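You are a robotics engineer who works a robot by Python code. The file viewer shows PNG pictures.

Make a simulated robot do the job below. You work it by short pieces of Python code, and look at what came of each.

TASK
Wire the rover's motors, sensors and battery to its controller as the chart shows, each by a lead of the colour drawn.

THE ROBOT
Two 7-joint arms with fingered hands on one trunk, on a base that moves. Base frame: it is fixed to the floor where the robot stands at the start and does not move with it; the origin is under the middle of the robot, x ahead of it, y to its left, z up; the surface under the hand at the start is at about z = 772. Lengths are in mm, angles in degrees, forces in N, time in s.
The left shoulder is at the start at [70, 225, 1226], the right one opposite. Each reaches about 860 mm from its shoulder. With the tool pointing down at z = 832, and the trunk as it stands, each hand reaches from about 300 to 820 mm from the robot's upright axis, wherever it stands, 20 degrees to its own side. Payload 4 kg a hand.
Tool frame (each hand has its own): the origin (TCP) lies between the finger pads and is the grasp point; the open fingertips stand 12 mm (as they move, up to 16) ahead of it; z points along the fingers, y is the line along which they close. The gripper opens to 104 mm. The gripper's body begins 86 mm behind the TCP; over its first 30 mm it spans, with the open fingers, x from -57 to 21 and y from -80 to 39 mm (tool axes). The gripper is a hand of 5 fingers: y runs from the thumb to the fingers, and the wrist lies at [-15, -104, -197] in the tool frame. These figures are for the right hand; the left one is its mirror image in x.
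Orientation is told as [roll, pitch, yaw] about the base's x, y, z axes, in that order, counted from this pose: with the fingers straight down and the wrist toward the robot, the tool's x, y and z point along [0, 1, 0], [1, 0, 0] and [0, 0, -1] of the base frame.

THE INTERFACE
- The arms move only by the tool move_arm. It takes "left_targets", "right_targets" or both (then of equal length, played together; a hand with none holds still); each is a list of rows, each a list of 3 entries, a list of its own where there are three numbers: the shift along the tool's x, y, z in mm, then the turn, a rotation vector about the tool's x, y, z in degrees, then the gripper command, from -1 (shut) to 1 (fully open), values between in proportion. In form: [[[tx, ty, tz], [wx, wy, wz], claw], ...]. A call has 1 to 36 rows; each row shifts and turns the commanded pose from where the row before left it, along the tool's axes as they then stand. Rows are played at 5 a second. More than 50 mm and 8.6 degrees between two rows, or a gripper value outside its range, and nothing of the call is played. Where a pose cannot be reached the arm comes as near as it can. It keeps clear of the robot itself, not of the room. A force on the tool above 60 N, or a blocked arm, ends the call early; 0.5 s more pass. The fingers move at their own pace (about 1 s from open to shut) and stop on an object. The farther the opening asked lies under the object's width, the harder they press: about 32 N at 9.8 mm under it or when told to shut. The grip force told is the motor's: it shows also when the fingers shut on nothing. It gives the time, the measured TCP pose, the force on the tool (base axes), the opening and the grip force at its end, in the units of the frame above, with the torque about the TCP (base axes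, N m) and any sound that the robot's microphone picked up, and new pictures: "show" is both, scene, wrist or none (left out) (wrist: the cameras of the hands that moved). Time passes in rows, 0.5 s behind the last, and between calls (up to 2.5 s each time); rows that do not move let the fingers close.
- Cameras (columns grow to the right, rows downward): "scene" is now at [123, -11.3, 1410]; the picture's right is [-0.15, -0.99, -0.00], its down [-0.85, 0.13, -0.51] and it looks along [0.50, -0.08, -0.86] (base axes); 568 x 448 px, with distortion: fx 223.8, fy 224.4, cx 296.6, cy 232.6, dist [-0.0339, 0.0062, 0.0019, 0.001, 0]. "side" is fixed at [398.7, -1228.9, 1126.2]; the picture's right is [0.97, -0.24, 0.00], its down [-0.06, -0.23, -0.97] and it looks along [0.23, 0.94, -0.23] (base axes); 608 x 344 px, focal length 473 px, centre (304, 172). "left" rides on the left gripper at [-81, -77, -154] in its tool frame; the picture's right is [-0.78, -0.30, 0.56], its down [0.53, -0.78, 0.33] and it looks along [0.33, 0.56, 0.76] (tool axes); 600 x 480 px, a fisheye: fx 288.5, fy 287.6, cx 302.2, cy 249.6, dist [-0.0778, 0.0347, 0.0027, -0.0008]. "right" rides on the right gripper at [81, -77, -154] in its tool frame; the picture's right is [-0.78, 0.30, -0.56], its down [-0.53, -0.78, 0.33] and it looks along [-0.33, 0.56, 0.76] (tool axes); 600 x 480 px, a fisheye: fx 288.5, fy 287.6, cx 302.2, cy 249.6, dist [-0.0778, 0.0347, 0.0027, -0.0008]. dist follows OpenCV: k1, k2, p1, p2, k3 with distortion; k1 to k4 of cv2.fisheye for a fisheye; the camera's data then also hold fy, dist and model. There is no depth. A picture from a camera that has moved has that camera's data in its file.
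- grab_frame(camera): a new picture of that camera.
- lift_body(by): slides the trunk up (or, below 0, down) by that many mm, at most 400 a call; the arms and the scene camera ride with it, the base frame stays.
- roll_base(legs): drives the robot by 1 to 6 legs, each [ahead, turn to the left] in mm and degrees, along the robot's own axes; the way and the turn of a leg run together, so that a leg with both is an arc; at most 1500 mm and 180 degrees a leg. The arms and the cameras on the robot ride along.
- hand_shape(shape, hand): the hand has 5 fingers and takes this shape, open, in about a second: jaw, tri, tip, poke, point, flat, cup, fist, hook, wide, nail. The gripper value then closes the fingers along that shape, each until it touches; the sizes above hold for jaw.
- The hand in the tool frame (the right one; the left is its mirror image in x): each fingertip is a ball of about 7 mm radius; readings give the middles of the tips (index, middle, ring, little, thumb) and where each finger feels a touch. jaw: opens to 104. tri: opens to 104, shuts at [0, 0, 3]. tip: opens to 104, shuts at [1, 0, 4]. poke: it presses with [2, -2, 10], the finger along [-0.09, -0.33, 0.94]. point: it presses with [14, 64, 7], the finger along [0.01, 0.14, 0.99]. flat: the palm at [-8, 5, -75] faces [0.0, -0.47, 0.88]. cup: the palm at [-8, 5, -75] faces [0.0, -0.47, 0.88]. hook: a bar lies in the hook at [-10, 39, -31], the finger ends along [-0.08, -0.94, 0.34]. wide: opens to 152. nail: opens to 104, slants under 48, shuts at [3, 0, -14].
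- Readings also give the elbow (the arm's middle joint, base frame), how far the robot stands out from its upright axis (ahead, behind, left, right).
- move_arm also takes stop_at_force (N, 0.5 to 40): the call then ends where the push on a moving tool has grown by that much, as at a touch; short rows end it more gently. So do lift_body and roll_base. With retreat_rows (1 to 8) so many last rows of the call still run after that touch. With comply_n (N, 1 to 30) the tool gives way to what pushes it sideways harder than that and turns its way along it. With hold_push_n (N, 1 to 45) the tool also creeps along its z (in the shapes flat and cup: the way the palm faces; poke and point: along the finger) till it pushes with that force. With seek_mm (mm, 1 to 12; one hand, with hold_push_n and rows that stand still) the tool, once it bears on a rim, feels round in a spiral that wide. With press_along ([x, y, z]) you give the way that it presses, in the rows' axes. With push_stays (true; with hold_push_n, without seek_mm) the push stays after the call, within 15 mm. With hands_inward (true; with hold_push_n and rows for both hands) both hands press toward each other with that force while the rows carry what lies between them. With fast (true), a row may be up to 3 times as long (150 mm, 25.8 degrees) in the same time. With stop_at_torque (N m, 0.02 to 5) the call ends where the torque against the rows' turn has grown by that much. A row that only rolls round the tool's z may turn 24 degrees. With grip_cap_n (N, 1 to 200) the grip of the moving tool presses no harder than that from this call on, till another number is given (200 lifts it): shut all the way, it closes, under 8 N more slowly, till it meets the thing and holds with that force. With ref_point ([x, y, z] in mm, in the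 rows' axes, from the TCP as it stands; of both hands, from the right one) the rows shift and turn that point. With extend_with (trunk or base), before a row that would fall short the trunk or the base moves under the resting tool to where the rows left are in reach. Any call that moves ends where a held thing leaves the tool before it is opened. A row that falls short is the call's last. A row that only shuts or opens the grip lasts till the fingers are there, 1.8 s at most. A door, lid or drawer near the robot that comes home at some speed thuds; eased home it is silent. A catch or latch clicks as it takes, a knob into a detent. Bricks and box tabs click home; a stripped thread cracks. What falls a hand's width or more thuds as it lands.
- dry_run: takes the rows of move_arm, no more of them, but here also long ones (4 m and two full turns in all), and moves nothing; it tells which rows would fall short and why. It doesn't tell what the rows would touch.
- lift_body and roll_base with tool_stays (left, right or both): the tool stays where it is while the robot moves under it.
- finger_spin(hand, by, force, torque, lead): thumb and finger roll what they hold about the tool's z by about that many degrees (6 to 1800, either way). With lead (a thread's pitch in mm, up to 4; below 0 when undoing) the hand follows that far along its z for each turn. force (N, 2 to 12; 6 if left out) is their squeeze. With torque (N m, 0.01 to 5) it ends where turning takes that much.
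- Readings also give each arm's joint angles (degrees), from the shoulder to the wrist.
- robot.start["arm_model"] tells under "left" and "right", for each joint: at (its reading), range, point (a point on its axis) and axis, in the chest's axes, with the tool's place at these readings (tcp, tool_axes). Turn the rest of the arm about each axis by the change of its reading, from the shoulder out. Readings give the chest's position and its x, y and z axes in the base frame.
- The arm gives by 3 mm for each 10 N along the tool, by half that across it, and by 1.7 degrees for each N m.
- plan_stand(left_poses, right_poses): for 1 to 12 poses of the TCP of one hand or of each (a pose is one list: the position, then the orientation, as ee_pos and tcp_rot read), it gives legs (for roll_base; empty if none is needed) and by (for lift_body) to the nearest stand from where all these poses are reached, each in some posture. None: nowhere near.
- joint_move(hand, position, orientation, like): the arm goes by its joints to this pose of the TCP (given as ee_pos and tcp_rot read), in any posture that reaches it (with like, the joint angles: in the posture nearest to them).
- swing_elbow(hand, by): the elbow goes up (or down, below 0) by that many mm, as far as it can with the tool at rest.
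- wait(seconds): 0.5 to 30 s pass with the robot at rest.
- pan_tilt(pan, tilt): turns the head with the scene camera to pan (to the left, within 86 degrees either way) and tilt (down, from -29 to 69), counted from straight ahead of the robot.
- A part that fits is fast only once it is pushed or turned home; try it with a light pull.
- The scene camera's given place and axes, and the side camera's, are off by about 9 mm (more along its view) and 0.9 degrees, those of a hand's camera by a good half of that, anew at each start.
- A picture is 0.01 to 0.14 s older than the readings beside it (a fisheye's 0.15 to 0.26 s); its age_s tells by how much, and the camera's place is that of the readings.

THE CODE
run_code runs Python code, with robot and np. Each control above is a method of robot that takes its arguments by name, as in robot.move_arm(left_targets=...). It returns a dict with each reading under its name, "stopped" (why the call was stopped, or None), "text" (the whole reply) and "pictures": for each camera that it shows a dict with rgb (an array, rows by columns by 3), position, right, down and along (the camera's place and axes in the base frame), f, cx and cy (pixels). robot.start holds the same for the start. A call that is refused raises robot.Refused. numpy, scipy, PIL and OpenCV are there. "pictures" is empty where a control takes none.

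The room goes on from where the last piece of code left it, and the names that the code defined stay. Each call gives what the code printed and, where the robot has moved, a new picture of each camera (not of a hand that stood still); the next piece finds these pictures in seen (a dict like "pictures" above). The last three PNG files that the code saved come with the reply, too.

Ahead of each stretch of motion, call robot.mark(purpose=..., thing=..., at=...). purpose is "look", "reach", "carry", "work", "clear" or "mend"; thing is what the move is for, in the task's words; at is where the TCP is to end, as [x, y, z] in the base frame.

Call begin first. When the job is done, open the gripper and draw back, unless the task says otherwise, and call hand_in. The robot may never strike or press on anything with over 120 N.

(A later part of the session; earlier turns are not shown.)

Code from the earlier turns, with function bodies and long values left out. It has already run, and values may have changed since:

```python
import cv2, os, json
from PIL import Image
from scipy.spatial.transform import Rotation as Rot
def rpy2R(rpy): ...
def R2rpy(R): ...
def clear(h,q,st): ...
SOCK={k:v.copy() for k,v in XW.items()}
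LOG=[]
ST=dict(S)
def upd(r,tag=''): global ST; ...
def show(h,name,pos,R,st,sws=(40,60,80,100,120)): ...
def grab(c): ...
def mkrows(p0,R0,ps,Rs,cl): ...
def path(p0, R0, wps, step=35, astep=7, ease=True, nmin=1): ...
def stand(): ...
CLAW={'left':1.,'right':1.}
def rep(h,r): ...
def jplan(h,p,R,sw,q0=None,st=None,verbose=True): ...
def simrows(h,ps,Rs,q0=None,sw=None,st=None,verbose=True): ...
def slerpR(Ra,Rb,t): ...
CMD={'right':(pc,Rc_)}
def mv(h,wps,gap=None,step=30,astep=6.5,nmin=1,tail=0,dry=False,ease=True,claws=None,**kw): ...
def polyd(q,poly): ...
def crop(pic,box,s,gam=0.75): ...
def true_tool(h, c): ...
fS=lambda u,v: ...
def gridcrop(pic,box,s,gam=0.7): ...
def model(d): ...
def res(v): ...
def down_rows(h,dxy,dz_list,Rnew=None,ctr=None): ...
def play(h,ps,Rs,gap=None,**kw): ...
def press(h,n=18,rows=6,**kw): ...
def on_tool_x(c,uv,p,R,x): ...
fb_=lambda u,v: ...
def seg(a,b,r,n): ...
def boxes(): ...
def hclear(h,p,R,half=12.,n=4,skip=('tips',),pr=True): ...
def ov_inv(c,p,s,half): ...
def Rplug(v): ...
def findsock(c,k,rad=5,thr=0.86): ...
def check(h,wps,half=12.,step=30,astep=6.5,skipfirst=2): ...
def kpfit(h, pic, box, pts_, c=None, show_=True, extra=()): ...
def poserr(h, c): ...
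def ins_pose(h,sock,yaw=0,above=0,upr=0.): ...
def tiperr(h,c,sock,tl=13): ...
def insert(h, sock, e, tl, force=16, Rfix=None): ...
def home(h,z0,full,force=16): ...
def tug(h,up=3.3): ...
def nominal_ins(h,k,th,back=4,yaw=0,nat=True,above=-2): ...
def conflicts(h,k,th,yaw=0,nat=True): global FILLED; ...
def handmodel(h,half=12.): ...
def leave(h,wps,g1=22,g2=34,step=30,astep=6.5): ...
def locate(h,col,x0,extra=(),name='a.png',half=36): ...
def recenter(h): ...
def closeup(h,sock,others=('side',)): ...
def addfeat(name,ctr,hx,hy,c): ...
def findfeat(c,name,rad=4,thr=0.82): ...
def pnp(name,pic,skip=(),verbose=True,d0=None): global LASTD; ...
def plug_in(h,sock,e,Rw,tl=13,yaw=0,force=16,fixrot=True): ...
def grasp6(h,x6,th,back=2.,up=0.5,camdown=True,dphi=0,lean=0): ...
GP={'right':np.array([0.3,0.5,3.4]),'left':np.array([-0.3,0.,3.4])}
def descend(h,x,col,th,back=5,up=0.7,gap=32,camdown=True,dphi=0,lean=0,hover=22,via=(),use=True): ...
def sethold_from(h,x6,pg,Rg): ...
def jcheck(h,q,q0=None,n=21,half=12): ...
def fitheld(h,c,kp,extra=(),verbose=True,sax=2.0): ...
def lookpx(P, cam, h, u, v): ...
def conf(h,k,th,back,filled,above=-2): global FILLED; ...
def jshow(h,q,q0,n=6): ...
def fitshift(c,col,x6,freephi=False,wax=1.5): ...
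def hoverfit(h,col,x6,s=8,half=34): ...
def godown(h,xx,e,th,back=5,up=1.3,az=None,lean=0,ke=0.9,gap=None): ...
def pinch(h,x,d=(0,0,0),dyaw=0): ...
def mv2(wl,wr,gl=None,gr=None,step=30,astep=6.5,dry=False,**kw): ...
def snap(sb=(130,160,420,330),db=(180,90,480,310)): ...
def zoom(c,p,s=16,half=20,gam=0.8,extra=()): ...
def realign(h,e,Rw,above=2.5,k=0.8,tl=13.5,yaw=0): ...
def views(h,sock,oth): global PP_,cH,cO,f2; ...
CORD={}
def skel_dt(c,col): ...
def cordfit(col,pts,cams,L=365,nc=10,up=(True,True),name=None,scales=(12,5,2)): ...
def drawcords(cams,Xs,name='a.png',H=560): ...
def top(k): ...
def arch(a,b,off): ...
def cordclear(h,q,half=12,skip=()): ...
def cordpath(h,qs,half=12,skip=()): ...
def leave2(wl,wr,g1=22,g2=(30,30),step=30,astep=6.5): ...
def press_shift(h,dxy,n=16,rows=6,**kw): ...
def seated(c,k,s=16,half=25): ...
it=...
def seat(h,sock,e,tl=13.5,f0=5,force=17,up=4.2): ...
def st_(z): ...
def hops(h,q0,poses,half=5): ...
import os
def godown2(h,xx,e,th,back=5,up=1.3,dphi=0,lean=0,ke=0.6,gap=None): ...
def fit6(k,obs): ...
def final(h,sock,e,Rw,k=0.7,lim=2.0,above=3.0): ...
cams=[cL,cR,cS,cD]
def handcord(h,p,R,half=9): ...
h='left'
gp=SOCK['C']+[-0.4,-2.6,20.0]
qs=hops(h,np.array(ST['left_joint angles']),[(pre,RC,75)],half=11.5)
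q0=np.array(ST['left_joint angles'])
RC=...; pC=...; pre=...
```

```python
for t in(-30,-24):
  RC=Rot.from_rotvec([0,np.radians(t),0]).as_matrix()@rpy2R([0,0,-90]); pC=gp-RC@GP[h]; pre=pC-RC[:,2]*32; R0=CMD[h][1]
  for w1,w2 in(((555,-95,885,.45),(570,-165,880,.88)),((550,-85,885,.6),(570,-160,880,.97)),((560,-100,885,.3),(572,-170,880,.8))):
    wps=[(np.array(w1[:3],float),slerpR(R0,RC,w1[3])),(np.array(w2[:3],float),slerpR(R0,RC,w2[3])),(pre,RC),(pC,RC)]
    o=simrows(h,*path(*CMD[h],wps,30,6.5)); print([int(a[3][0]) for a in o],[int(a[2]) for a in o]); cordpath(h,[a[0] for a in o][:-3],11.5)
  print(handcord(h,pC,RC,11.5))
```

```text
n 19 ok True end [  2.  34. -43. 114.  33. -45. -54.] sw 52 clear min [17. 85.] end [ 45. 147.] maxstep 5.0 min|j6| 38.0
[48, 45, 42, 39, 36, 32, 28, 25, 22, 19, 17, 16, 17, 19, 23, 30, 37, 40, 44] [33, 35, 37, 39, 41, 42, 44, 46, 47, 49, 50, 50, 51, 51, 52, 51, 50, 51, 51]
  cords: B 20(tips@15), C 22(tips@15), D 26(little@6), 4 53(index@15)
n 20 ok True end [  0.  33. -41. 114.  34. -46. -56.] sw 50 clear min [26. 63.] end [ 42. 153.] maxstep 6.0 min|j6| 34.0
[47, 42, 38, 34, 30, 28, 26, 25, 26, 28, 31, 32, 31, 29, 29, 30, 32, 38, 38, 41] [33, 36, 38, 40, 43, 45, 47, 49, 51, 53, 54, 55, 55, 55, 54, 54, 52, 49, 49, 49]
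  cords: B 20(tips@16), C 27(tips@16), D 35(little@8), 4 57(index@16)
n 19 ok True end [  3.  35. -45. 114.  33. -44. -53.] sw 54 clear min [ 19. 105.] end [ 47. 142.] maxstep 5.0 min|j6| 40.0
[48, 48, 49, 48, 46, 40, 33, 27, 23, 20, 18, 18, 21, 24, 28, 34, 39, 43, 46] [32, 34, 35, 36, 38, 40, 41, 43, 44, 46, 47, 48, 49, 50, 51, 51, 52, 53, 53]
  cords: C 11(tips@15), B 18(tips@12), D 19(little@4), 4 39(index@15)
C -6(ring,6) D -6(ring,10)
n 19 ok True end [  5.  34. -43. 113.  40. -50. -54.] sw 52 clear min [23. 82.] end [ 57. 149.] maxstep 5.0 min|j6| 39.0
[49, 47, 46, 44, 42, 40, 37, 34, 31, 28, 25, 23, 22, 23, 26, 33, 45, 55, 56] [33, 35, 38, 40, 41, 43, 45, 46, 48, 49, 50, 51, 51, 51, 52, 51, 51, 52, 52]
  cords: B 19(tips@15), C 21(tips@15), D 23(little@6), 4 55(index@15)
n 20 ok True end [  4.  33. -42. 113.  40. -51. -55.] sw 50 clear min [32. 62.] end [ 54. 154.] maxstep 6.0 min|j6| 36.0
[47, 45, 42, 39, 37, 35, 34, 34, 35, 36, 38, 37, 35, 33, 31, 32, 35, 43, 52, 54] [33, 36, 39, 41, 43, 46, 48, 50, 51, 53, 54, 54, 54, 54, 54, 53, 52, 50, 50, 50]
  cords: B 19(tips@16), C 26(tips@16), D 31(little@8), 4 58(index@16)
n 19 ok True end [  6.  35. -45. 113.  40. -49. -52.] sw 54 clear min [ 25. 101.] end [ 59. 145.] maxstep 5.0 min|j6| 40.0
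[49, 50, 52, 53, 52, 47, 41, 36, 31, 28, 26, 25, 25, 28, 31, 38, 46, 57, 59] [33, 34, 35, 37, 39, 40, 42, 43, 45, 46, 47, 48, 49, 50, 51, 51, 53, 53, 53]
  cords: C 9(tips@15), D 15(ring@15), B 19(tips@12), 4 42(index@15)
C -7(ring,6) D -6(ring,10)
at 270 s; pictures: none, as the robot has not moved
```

```python
t=-25; RC=Rot.from_rotvec([0,np.radians(t),0]).as_matrix()@rpy2R([0,0,-90]); pC=gp-RC@GP[h]; pre=pC-RC[:,2]*30; R0=CMD[h][1]
wps=[(np.array([550,-85,885.]),slerpR(R0,RC,.6)),(np.array([570,-160,880.]),slerpR(R0,RC,.97)),(pre,RC)]
robot.mark(purpose='mend',thing='orange lead in socket C',at=pC.tolist())
r=mv(h,wps,gap=23,grip_cap_n=12)
grab(h);pic=grab(h); cH=pnp(h,pic); pt,Rt=true_tool(h,cH); print(pt,CMD[h][0])
i1,fa=zoom(cH,SOCK['C']+[0,0,20],8,55); Image.fromarray(np.hstack([i1,seated(cH,'C',8,55)])).save('a.png')
```

```text
t 273.9 stop: None | pos [ 582.  -212.3  864.4] rpy [ 25.8  -0.2 -90.5] F [-0.5, -0.1, 0.5] gap 22.9 0.0
   q [1.9, 34.4, -40.0, 119.8, 37.3, -53.6, -53.1] sw 50 clear 47/147 chest z 1308.8
    left joints allow a turn about the tool's z of : [230.0, -60.0]
pnp left 21 ['A', '1', '2', '3', 'MAST', 'TILT'] [-0.39 -1.69  1.27 -0.04  0.3  -0.1 ] res med 0.11 max 0.87
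[ 581.55 -214.07  863.33] [ 582.05 -212.94  863.23]
at 274 s; pictures: scene, left, side, a.png
```

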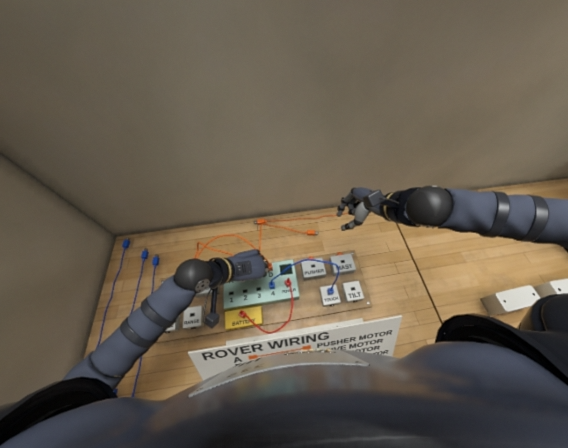

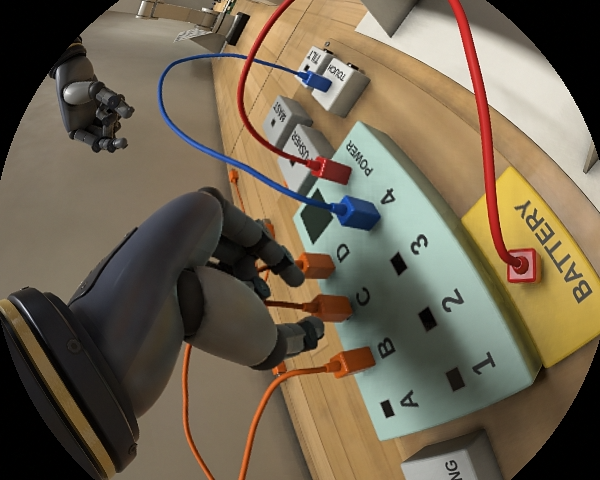

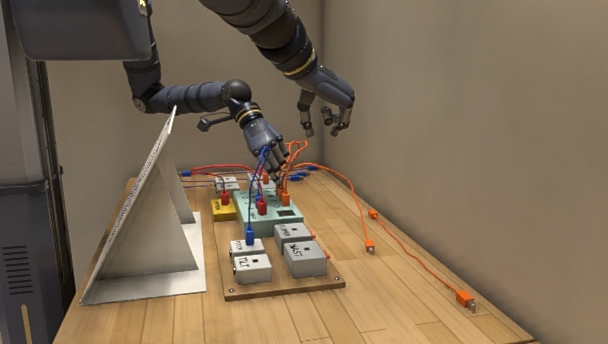

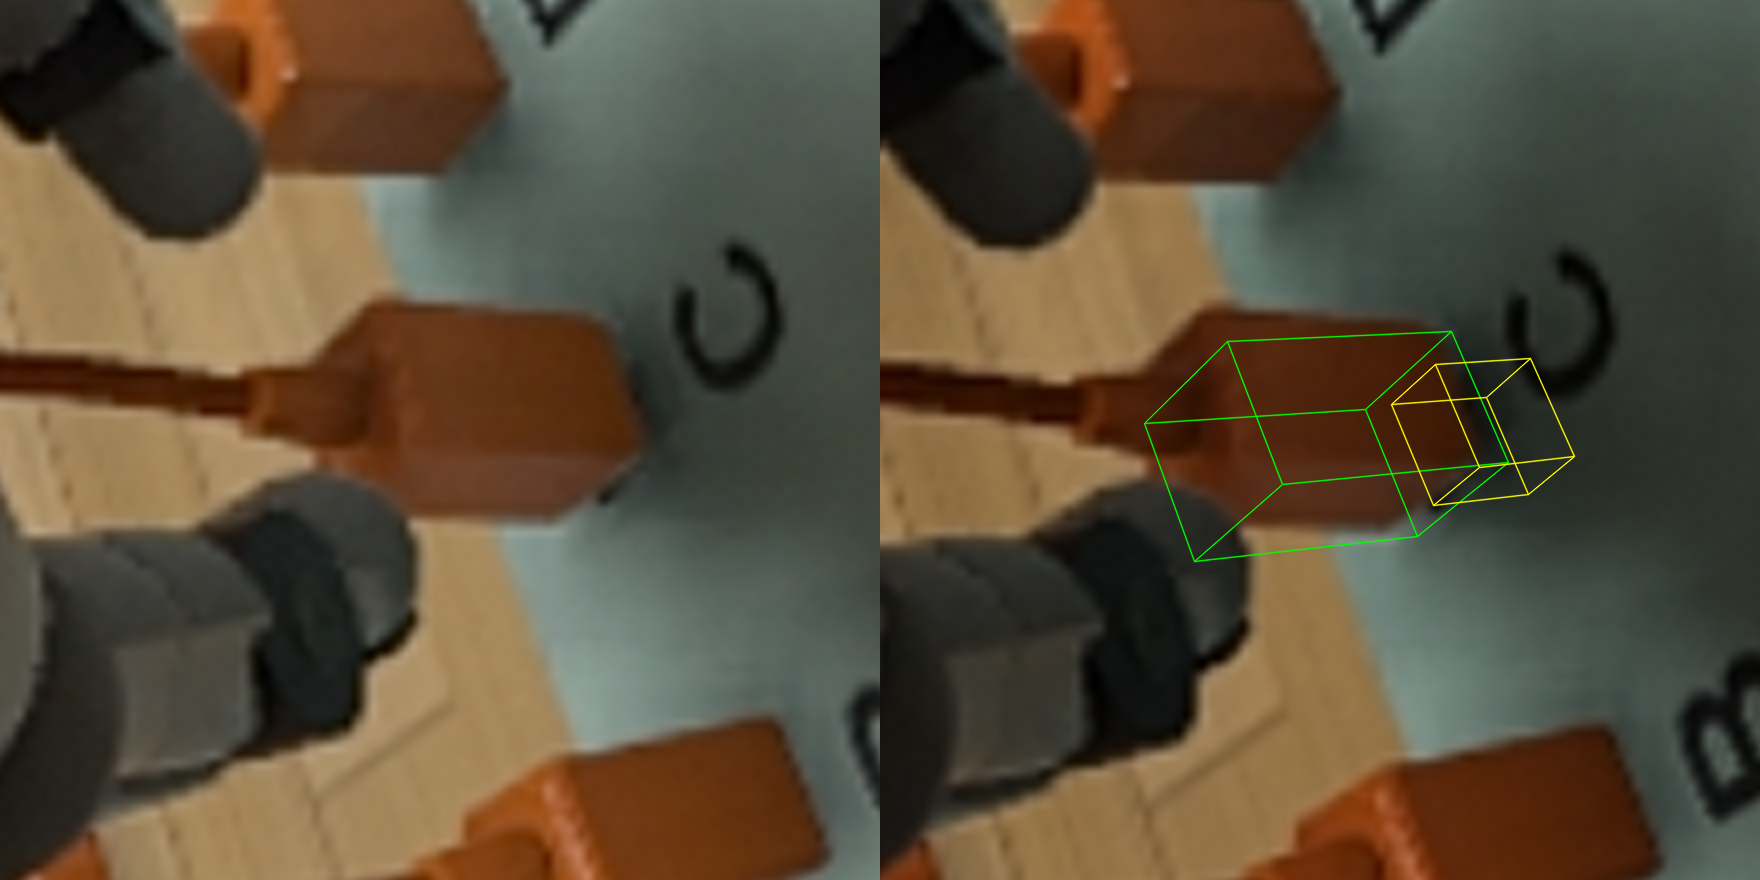

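```python
print(ST['left_fingertips'])
r=mv(h,[(pC+[0.4,1.4,0],RC)],step=5,stop_at_force=4)
grab(h);pic=grab(h); cH=pnp(h,pic); pt,Rt=true_tool(h,cH); print(pt,CMD[h][0],pt+Rt@GP[h]-SOCK['C'])
Image.fromarray(np.hstack([zoom(cH,SOCK['C']+[0,0,20],8,50)[0],seated(cH,'C',8,50)])).save('a.png')
```

```text
[[0.4, 18.6, 3.9], [8.1, -4.2, -48.4], [24.5, -6.4, -56.0], [36.5, -7.5, -62.3], [0.3, -19.4, 2.8]]
t 275.9 stop: None | pos [ 594.4 -211.4  837.9] rpy [ 25.8  -0.3 -90.6] F [1.2, -0.5, 1.0] gap 22.8 0.1
   q [3.2, 33.5, -41.3, 113.4, 39.2, -49.3, -56.5] sw 50 clear 53/151 chest z 1308.8
    left joints allow a turn about the tool's z of : [230.0, -60.0]
pnp left 20 ['A', '1', '2', '3', 'MAST'] [-0.71 -0.82  1.4  -0.07  0.35 -0.15] res med 0.16 max 0.94
[ 594.65 -212.5   836.8 ] [ 595.13 -211.54  836.05] [-0.45 -2.18 20.77]
at 276 s; pictures: scene, left, side, a.png
```

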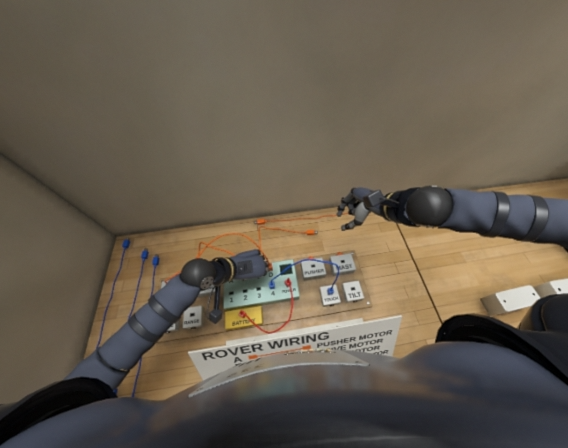

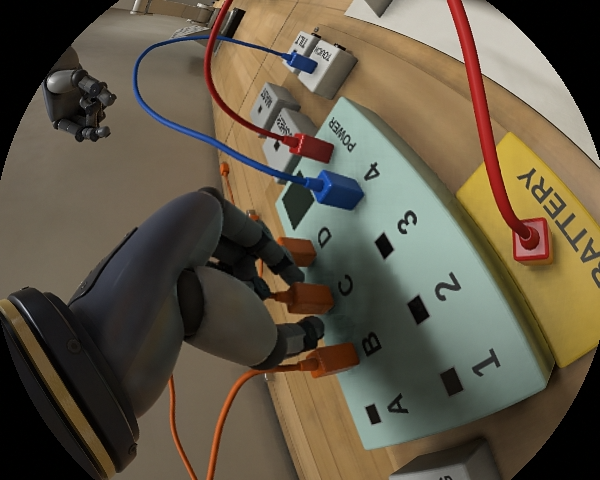

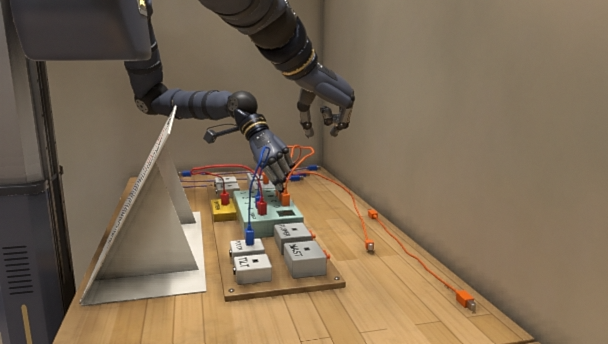

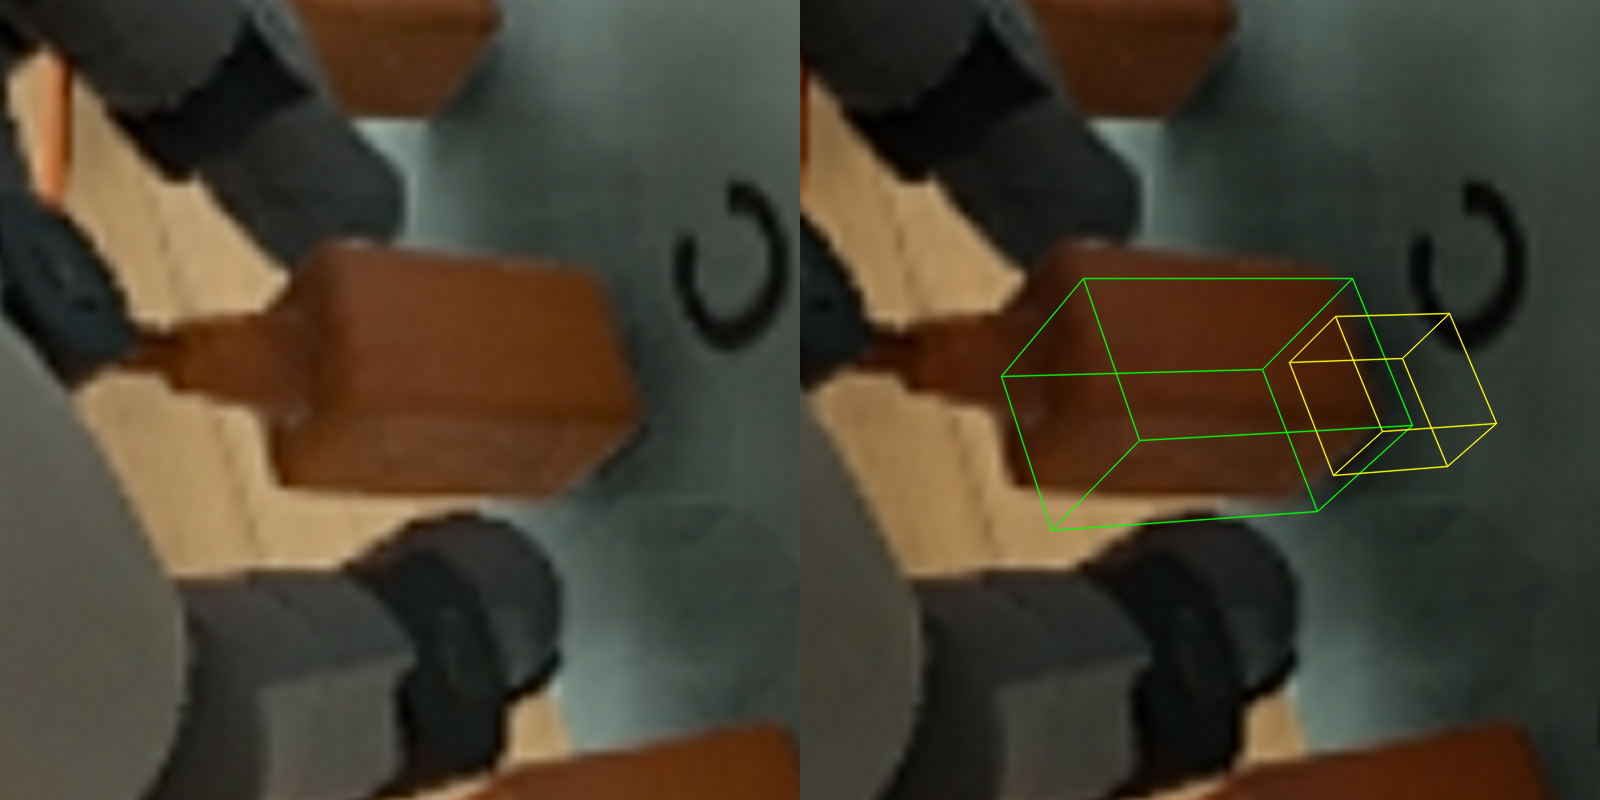

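```python
p,R=CMD[h]; p2=p+[0.5,1.2,-1.0]
r=upd(robot.move_arm(left_targets=mkrows(p,R,[p2],[R],[CLAW[h]])+[[[0,0,0],[0,0,0],-1]]),'pinch'); CLAW[h]=-1.; CMD[h]=(p2,R); rep(h,r); print(r['left_fingertips'][0],r['left_fingertips'][4])
r=press(h,17,7,grip_cap_n=32)
r=tug(h,4.2)
grab(h);pic=grab(h); cH=pnp(h,pic)
Image.fromarray(np.hstack([zoom(cH,SOCK['C']+[0,0,13.5],10,40)[0],seated(cH,'C',10,40)])).save('a.png')
```

```text
t 277.1 stop: None | pos [ 596.  -211.8  836.4] rpy [ 25.8  -0.4 -90.6] F [-0.5, -1.3, 2.2] gap 9.4 12.0
   q [3.2, 33.6, -41.3, 113.1, 39.5, -49.1, -56.7] sw 50 clear 54/151 chest z 1308.3
    left_touch : [[-0.9, 9.9, 4.1], None, None, None, [-1.4, -5.4, 3.3]]
    left joints allow a turn about the tool's z of : [220.0, -60.0]
[-0.9, 14.3, 5.2] [-1.4, -11.4, 2.8]
t 279.4 stop: None | pos [ 594.9 -208.5  831.7] rpy [ 26.2  -0.6 -90.4] F [-2.8, 3.3, 16.9] gap 8.4 32.2
   q [3.0, 33.5, -41.5, 112.3, 39.4, -47.7, -57.3] sw 50 clear 54/151 chest z 1309.5
    left_mean force : [-1.95, 1.96, 13.05]
    left_touch : [[0.4, 12.0, 4.3], None, None, None, [-0.3, -5.2, 1.5]]
    right_mean force : [0.2, 0.17, -0.07]
    left joints allow a turn about the tool's z of : [220.0, -60.0]
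   sank 4.6 cmd [ 595.77 -210.51  824.37]
t 280.7 stop: None | pos [ 597.5 -209.9  834.2] rpy [ 25.6  -0.2 -90.5] F [-1.1, 1.9, -3.2] gap 8.3 31.7
   q [3.5, 33.6, -41.6, 113.1, 39.3, -49.2, -56.5] sw 51 clear 54/151 chest z 1309.2
    left_touch : [[0.0, 11.0, 3.8], None, None, None, [-1.2, -4.5, 3.1]]
    left joints allow a turn about the tool's z of : [230.0, -60.0]
pnp left 21 ['A', '1', '2', '3', 'PUSH', 'MAST'] [-0.71 -2.36 -0.27  0.03  0.33 -0.05] res med 0.11 max 1.05
at 281 s; pictures: scene, left, side, a.png
```

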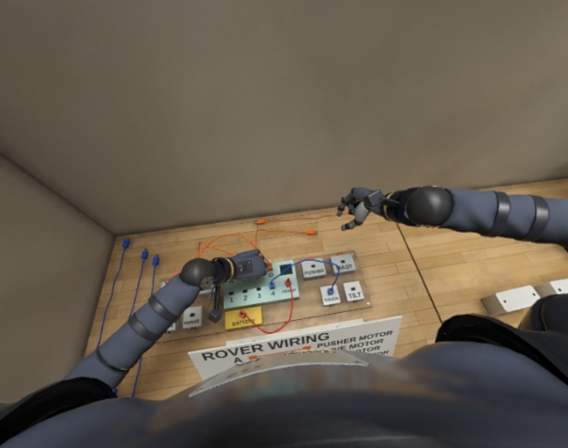

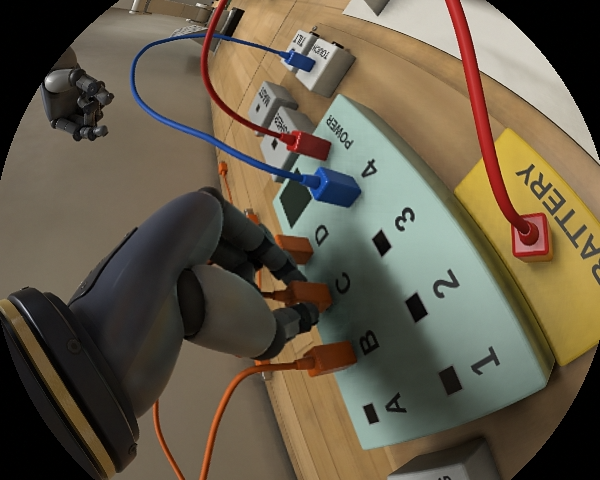

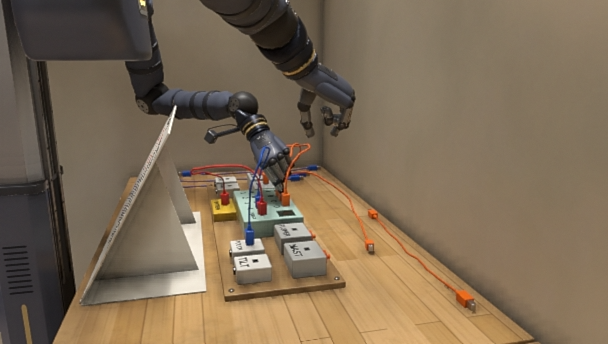

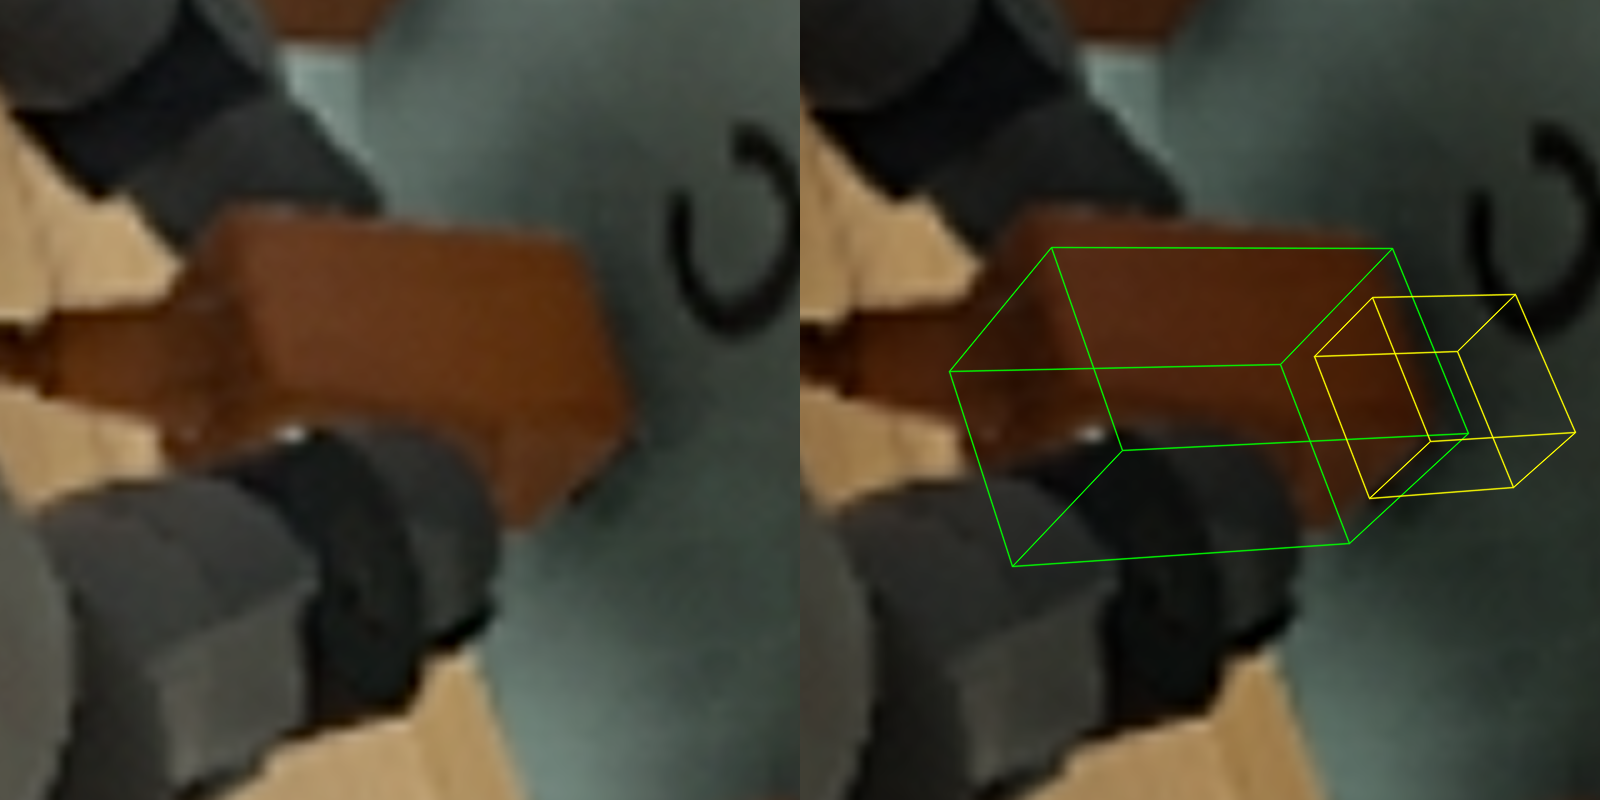

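```python
print(sorted(os.listdir('pics'))[:8],len(os.listdir('pics')),sorted(os.listdir('pics'))[-8:]); print([k for k in pic.keys()])
cands=[]
for nm,v in list(globals().items()):
    if isinstance(v,dict) and 'rgb' in v and 'position' in v: it=[('',v)]
    elif isinstance(v,dict) and not nm.startswith('__'): it=[(k,w) for k,w in v.items() if isinstance(w,dict) and 'rgb' in w]
    else: continue
    for k,w in it:
        if w['rgb'].shape[0]==480: cands.append((nm,k,round(np.linalg.norm(np.array(w['position'])-SOCK['C'])),np.round(w['position'])))
for c_ in cands: print(c_)
for i in range(73,80): print(i,LOG[i][0],{k:v for k,v in LOG[i][1].items() if k in('t','left_ee_pos','left_ft_force','left_tcp_rot','heard','stopped')})
```

```text
['000_left.json', '000_left.png', '000_right.json', '000_right.png', '000_scene.json', '000_scene.png', '000_side.json', '000_side.png'] 1966 ['995_left.json', '995_left.png', '996_left.json', '996_left.png', '998_left.json', '998_left.png', '999_left.json', '999_left.png']
['position', 'right', 'down', 'along', 'f', 'cx', 'cy', 'fy', 'dist', 'model', 'age_s', 'rgb']
('seen', 'right', 448, array([ 544., -454., 1186.]))
('seen', 'left', 202, array([ 459., -131.,  938.]))
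('P0', 'right', 402, array([ 467., -184., 1193.]))
('P0', 'left', 456, array([ 451.,   42., 1164.]))
('L', '', 456, array([ 451.,   42., 1164.]))
('Rr', '', 402, array([ 467., -184., 1193.]))
('c', '', 136, array([ 554., -339.,  825.]))
('C0', 'left', 452, array([ 452.,   42., 1159.]))
('C0', 'right', 404, array([ 466., -183., 1194.]))
('P', 'left', 339, array([ 420.,  -49., 1053.]))
('P', 'right', 448, array([ 544., -454., 1185.]))
('P1', 'right', 555, array([ 467., -184., 1352.]))
('P1', 'left', 589, array([ 452.,   43., 1325.]))
('P2', 'right', 596, array([ 592., -467., 1351.]))
('P2', 'left', 511, array([ 580., -240., 1323.]))
('PP', 'right', 323, array([ 632., -532.,  824.]))
('P3', 'left', 513, array([ 657., -242., 1321.]))
('P3', 'right', 601, array([ 670., -468., 1351.]))
('P4', 'left', 439, array([ 652., -241., 1248.]))
('P4', 'right', 339, array([ 627., -536.,  902.]))
('P5', 'right', 323, array([ 632., -532.,  824.]))
('P6', 'right', 323, array([ 632., -532.,  824.]))
('P7', 'right', 287, array([ 533., -400., 1019.]))
('P7', 'left', 439, array([ 652., -241., 1248.]))
('cL', '', 334, array([ 421.,  -49., 1047.]))
('cR', '', 449, array([ 541., -452., 1187.]))
('P8', 'right', 295, array([ 487., -387., 1023.]))
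('P8', 'left', 439, array([ 652., -241., 1248.]))
('pic', '', 202, array([ 459., -131.,  938.]))
('P9', 'right', 275, array([ 486., -388.,  992.]))
('P9', 'left', 441, array([ 650., -242., 1249.]))
('PA', 'left', 440, array([ 653., -241., 1248.]))
('PA', 'right', 346, array([ 607., -502.,  998.]))
('cl_', '', 164, array([ 554., -331.,  915.]))
('PB', 'left', 170, array([ 549., -336.,  917.]))
('cl2', '', 164, array([ 554., -332.,  915.]))
('cA', '', 434, array([ 654., -238., 1242.]))
('PC', 'left', 142, array([ 549., -343.,  827.]))
('PE', 'left', 281, array([414., -84., 985.]))
('PF', 'left', 113, array([ 599., -322.,  832.]))
('PG', 'right', 373, array([ 418., -489.,  986.]))
('ref', '', 404, array([ 464., -181., 1194.]))
('refL', '', 453, array([ 452.,   46., 1158.]))
('refR', '', 597, array([ 590., -464., 1353.]))
('cl0', '', 453, array([ 453.,   46., 1158.]))
('cl1', '', 584, array([ 453.,   46., 1318.]))
('cr1', '', 558, array([ 464., -182., 1354.]))
('cr8', '', 298, array([ 485., -386., 1026.]))
('PH', 'left', 347, array([ 534., -154., 1149.]))
('PH', 'right', 346, array([ 607., -502.,  998.]))
('cr', '', 336, array([ 655., -450., 1041.]))
('Pl', 'left', 226, array([ 519., -147., 1016.]))
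('Pl', 'right', 408, array([ 507., -550., 1020.]))
('Pr', 'right', 405, array([ 509., -561.,  995.]))
('Pr', 'left', 227, array([ 519., -148., 1017.]))
('_', '', 219, array([ 520., -149., 1009.]))
('PP_', 'left', 230, array([ 512., -114., 1004.]))
('PP_', 'right', 448, array([ 544., -454., 1185.]))
('cH', '', 196, array([ 463., -134.,  935.]))
('cO', '', 449, array([ 541., -452., 1187.]))
('old', '', 315, array([ 510.,   18., 1012.]))
('PL_', '', 383, array([507., 117., 992.]))
('PR_', '', 448, array([ 544., -454., 1185.]))
73 play {'stopped': None, 't': 143.8, 'left_ee_pos': [598.0, -206.5, 855.3], 'left_tcp_rot': [-48.0, -0.5, 0.2], 'left_ft_force': [0.1, 0.6, 0.5]}
74 mv {'stopped': None, 't': 145.8, 'left_ee_pos': [597.0, -207.2, 845.4], 'left_tcp_rot': [-48.8, -0.1, 1.3], 'left_ft_force': [-0.8, 0.3, -0.3]}
75 play {'stopped': "stopped in row 10 (left hand): the force on the tool changed by as much as was asked; the commanded pose now lies on the row's line, as far along as the tool got", 't': 148.4, 'left_ee_pos': [596.4, -207.7, 831.3], 'left_tcp_rot': [-48.8, -0.1, 1.4], 'left_ft_force': [0.7, 0.7, -0.4]}
76 press {'stopped': None, 't': 149.8, 'left_ee_pos': [596.5, -208.4, 824.3], 'left_tcp_rot': [-49.3, -0.5, 1.1], 'left_ft_force': [-1.5, 2.8, 14.7], 'heard': 'snap'}
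77 play {'stopped': None, 't': 150.9, 'left_ee_pos': [594.5, -208.6, 827.1], 'left_tcp_rot': [-48.7, -0.2, 1.1], 'left_ft_force': [1.8, 0.4, 0.0]}
78 play {'stopped': None, 't': 151.8, 'left_ee_pos': [595.4, -209.1, 827.8], 'left_tcp_rot': [-48.6, -0.1, 1.1], 'left_ft_force': [-0.4, -0.7, -6.4]}
79 leave2 {'stopped': None, 't': 157.1, 'left_ee_pos': [730.4, -4.7, 904.5], 'left_tcp_rot': [-0.4, 0.1, 0.2], 'left_ft_force': [0.3, 0.0, -0.1]}
at 281 s; pictures: none, as the robot has not moved
```

```python
import json,glob
L_=[]
for fjs in glob.glob('pics/*_left.json')+glob.glob('pics/*_right.json'):
    d=json.load(open(fjs)); n=int(os.path.basename(fjs).split('_')[0]); cam=os.path.basename(fjs).split('_')[1][:-5]
    if 'position' in d: L_.append((n,cam,np.array(d['position']),d,fjs))
L_.sort(key=lambda t:t[0]); last=None; sel=[]
for n,cam,p_,d,fjs in L_:
    dd=np.linalg.norm(p_-SOCK['C'])
    if dd<270 and (last is None or np.linalg.norm(p_-last)>6): sel.append((n,cam,p_,d,fjs)); last=p_; print(n,cam,p_.round(),round(dd))
```

```text
136 left [ 549. -336.  917.] 170
141 left [ 547. -344.  846.] 146
144 left [ 549. -343.  827.] 142
207 left [ 561. -236. 1049.] 240
209 left [ 598. -326.  911.] 151
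215 left [ 599. -324.  850.] 120
218 left [ 599. -322.  832.] 113
228 left [ 462. -188. 1018.] 246
234 left [ 455. -186. 1007.] 242
243 left [ 455. -185.  994.] 231
252 left [ 453. -184.  987.] 227
272 right [ 542. -412.  860.] 214
276 right [ 544. -418.  840.] 216
370 right [ 621. -343. 1030.] 256
372 right [ 653. -295.  908.] 140
376 right [ 664. -295.  848.] 114
385 right [ 664. -292.  826.] 106
414 left [ 656. -275.  854.] 97
419 left [ 664. -280.  833.] 99
433 left [ 627. -284. 1035.] 236
444 left [ 519. -147. 1016.] 226
536 left [ 519. -147. 1006.] 218
545 left [ 518. -147.  993.] 206
554 left [ 516. -145.  986.] 201
577 right [ 655. -274. 1035.] 239
579 right [ 678. -186.  890.] 115
581 right [ 682. -188.  853.] 97
586 right [ 681. -187.  826.] 89
600 right [ 670. -307. 1033.] 251
608 left [ 676. -157.  852.] 103
611 right [ 672. -307. 1033.] 253
613 left [ 676. -156.  826.] 98
620 right [ 672. -307. 1033.] 253
621 left [ 676. -156.  826.] 97
622 right [ 672. -307. 1033.] 253
624 left [ 676. -156.  826.] 97
624 right [ 672. -307. 1033.] 253
626 left [ 636. -100. 1037.] 253
767 right [ 479. -167. 1048.] 266
774 right [ 522. -310. 1021.] 243
785 right [ 517. -308. 1014.] 237
794 right [ 516. -309. 1001.] 227
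803 right [ 515. -309.  993.] 221
917 left [ 510. -107. 1009.] 238
923 left [ 511. -114. 1009.] 234
950 left [ 511. -115.  997.] 224
959 left [ 509. -116.  989.] 218
976 left [ 443. -134.  968.] 231
981 left [ 455. -132.  941.] 206
994 left [ 455. -130.  933.] 203
998 left [ 459. -131.  938.] 202
at 281 s; pictures: none, as the robot has not moved
```

```python
def loadpic(n,cam):
    d=json.load(open('pics/%03d_%s.json'%(n,cam))); d={k:(np.array(v) if isinstance(v,list) else v) for k,v in d.items()}; d['rgb']=np.array(Image.open('pics/%03d_%s.png'%(n,cam)).convert('RGB')); return d
ims=[]
for n,cam in[(579,'right'),(600,'right'),(626,'left'),(767,'right'),(785,'right'),(803,'right')]:
    try:
        c_=pnp(cam,loadpic(n,cam)); ims.append(cv2.resize(seated(c_,'C',12,24),(560,560)))
    except Exception as ex: print(n,ex); ims.append(np.zeros((560,560,3),np.uint8))
Image.fromarray(np.vstack([np.hstack(ims[:3]),np.hstack(ims[3:])])).save('a.png')
```

```text
pnp right 0 [] [0. 0. 0. 0. 0. 0.] 
pnp right 2 [] [-0.9   1.07  1.68  0.12 -0.08 -0.08] res med 0.27 max 0.32
pnp left 2 [] [-0.22 -0.16 -0.47 -0.03  0.07 -0.02] res med 0.05 max 0.08
pnp right 27 ['A', '1', '2', '3', 'PUSH', 'RANGE'] [-0.2   0.28 -0.37 -0.06  0.1   0.08] res med 0.06 max 0.56
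pnp right 19 ['A', '1', '2', '3', 'EDGE', 'RANGE'] [ 0.41  1.02  0.54 -0.01 -0.   -0.2 ] res med 0.08 max 0.59
pnp right 20 ['A', '1', '2', '3', 'EDGE', 'RANGE'] [ 1.36 -0.04 -0.35  0.04  0.06  0.08] res med 0.09 max 0.53
at 281 s; pictures: a.png
```

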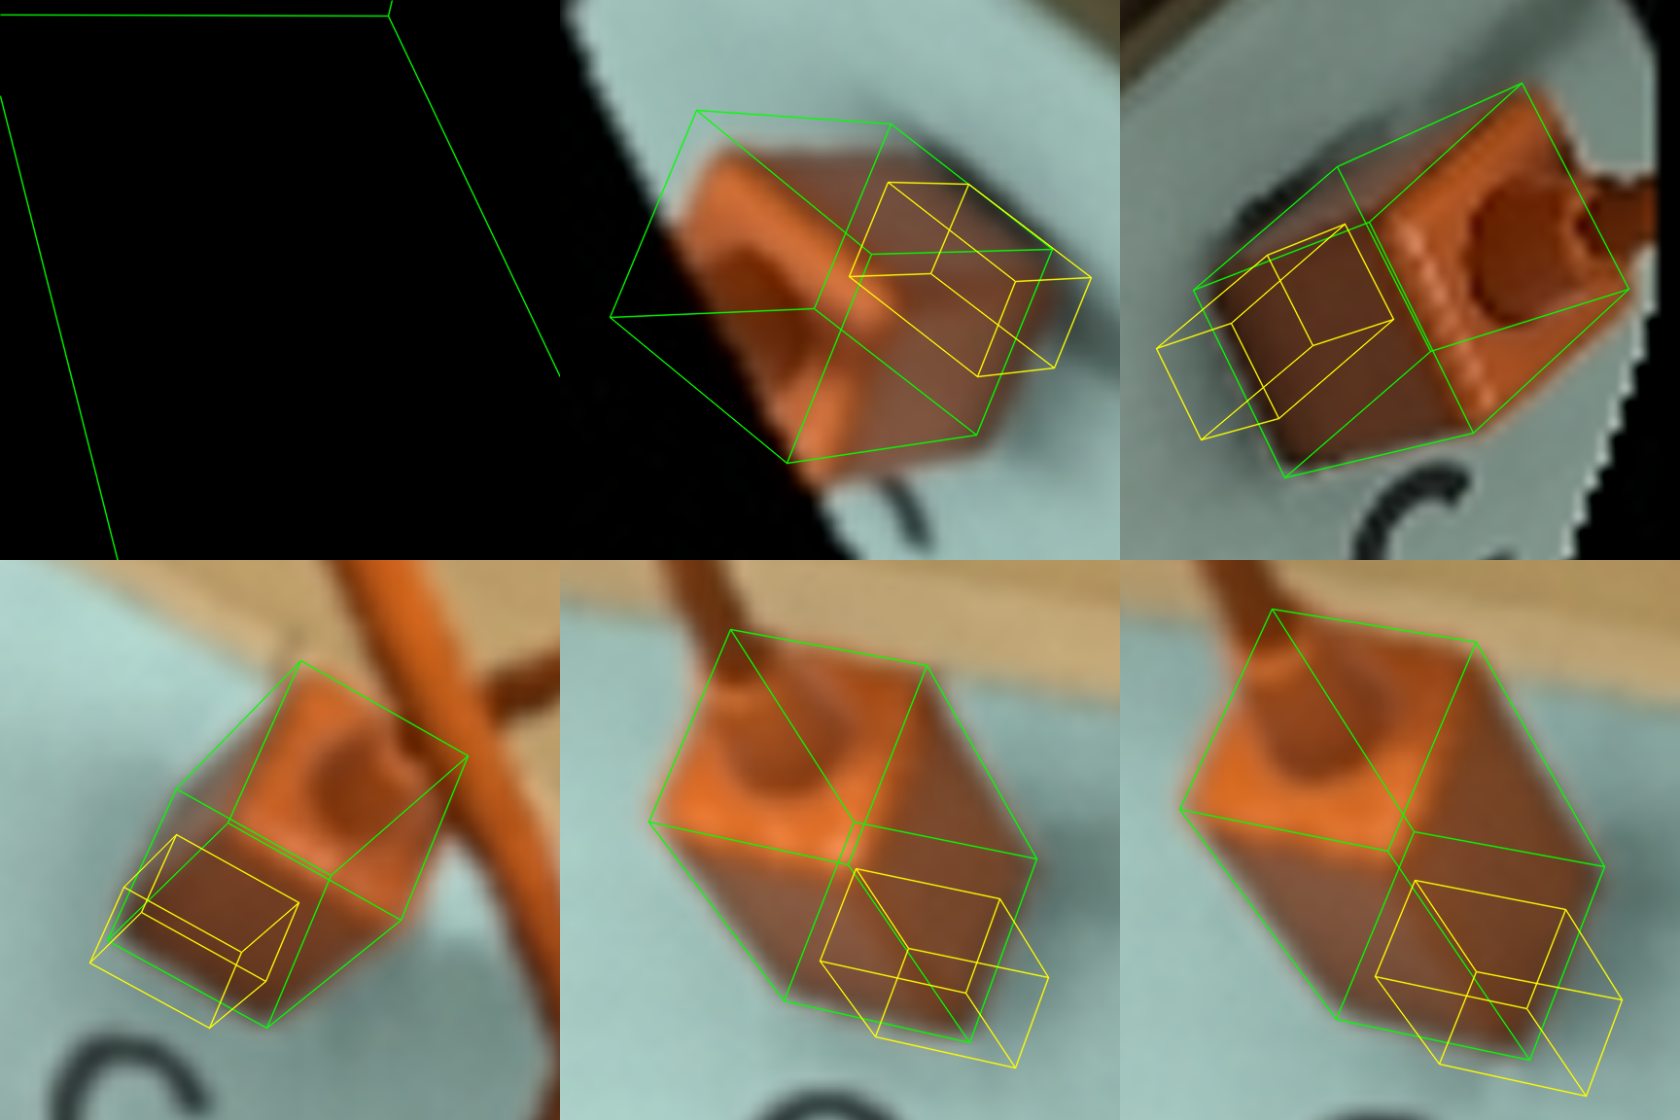

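```python
robot.mark(purpose='mend',thing='orange lead in socket C',at=(CMD[h][0]+[0,3,-4]).tolist())
p,R=CMD[h]; print(p)
r=play(h,[p+[-0.5,2,-2],p+[-0.5,4,-4],p+[-0.5,5,-5],p+[-0.5,5,-5]],[R]*4); print(r['left_fingertips'][0],r['left_fingertips'][4])
r=press(h,22,7); print(r['left_fingertips'][0],r['left_fingertips'][4])
grab(h);pic=grab(h); cH=pnp(h,pic)
Image.fromarray(np.hstack([zoom(cH,SOCK['C']+[0,0,13.5],10,40)[0],seated(cH,'C',10,40)])).save('a.png')
```

```text
[ 595.77 -210.51  835.9 ]
t 281.7 stop: None | pos [ 596.8 -209.2  834.2] rpy [ 25.9  -0.6 -90.6] F [-0.5, -2.3, 1.3] gap 8.5 31.8
   q [3.3, 34.1, -41.5, 112.9, 40.0, -48.2, -57.0] sw 51 clear 56/148 chest z 1308.2
    left_touch : [[-0.8, 10.2, 4.2], None, None, None, [-0.7, -3.7, 1.3]]
    left joints allow a turn about the tool's z of : [220.0, -60.0]
[-1.4, 14.5, 3.8] [-1.5, -8.4, 1.8]
t 283.4 stop: None | pos [ 595.6 -208.7  830.6] rpy [ 26.5  -1.  -90.5] F [-3.2, 2.7, 21.4] gap 8.9 32.1
   q [3.0, 34.1, -41.7, 112.0, 40.1, -46.6, -57.7] sw 51 clear 56/148 chest z 1309.5
    left_mean force : [-2.34, 0.96, 17.0]
    left_touch : [[-0.5, 11.3, 4.4], None, None, None, [1.2, -4.2, 2.0]]
    right_mean force : [-0.1, -0.03, 0.0]
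    left joints allow a turn about the tool's z of : [220.0, -60.0]
   sank 3.5 cmd [ 594.71 -206.63  818.24]
[0.5, 15.0, 4.1] [1.0, -8.4, 1.8]
pnp left 19 ['A', '1', '2', '3', 'MAST'] [-1.13 -1.26  0.36 -0.08  0.32 -0.06] res med 0.13 max 1.15
at 283 s; pictures: scene, left, side, a.png
```

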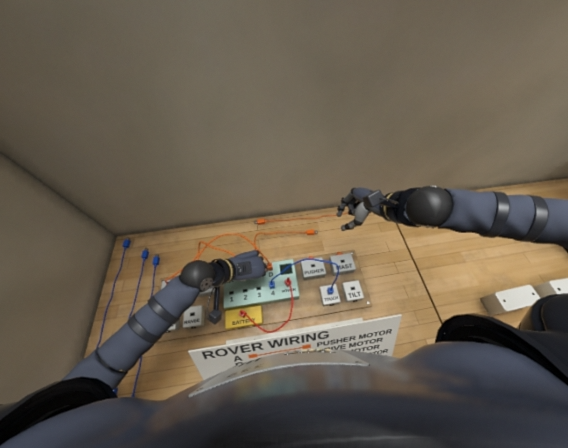

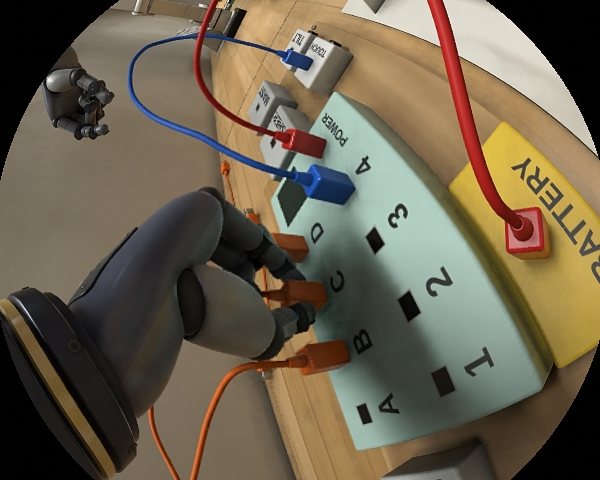

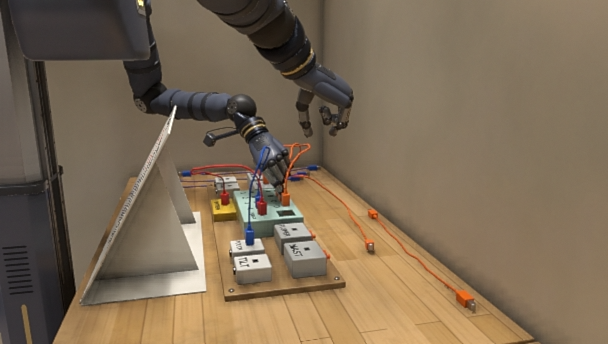

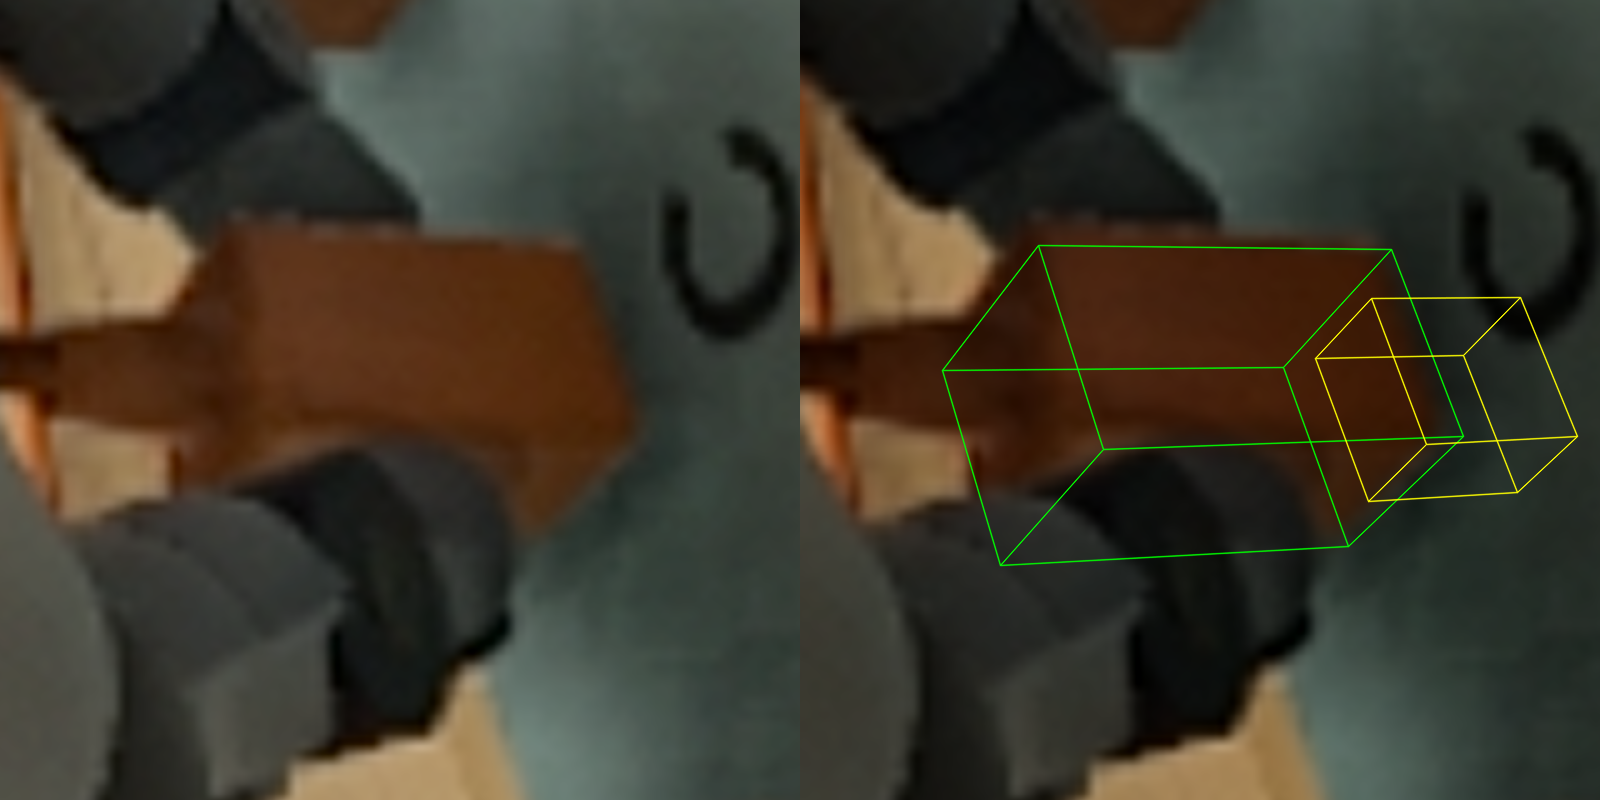

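```python
p,R=CMD[h]
r=play(h,[p+[0.5,2,0],p+[1,4,0],p+[1,6,0],p+[1,6,0],p+[1,6,0]],[R]*5); print(r['left_fingertips'][0],r['left_fingertips'][4])
grab(h);pic=grab(h); cH=pnp(h,pic)
Image.fromarray(np.hstack([zoom(cH,SOCK['C']+[0,0,13.5],10,40)[0],seated(cH,'C',10,40)])).save('a.png')
```

```text
t 284.5 stop: None | pos [ 595.5 -206.6  830. ] rpy [ 26.3  -1.2 -90.6] F [-3.6, -2.0, 17.6] gap 10.0 31.6
   q [3.1, 34.8, -41.7, 111.8, 41.5, -46.0, -58.3] sw 51 clear 60/145 chest z 1309.8
    left_mean force : [-3.84, -2.61, 17.74]
    left_touch : [[-0.6, 12.9, 4.4], None, None, None, [1.5, -1.9, 1.2]]
    right_mean force : [-0.18, 0.1, 0.45]
    left joints allow a turn about the tool's z of : [220.0, -60.0]
[1.2, 17.3, 3.8] [0.5, -7.8, 1.2]
pnp left 19 ['A', '1', '2', '3', 'MAST'] [-1.33 -0.73  0.55 -0.06  0.35 -0.05] res med 0.12 max 1.16
at 285 s; pictures: scene, side, a.png
```

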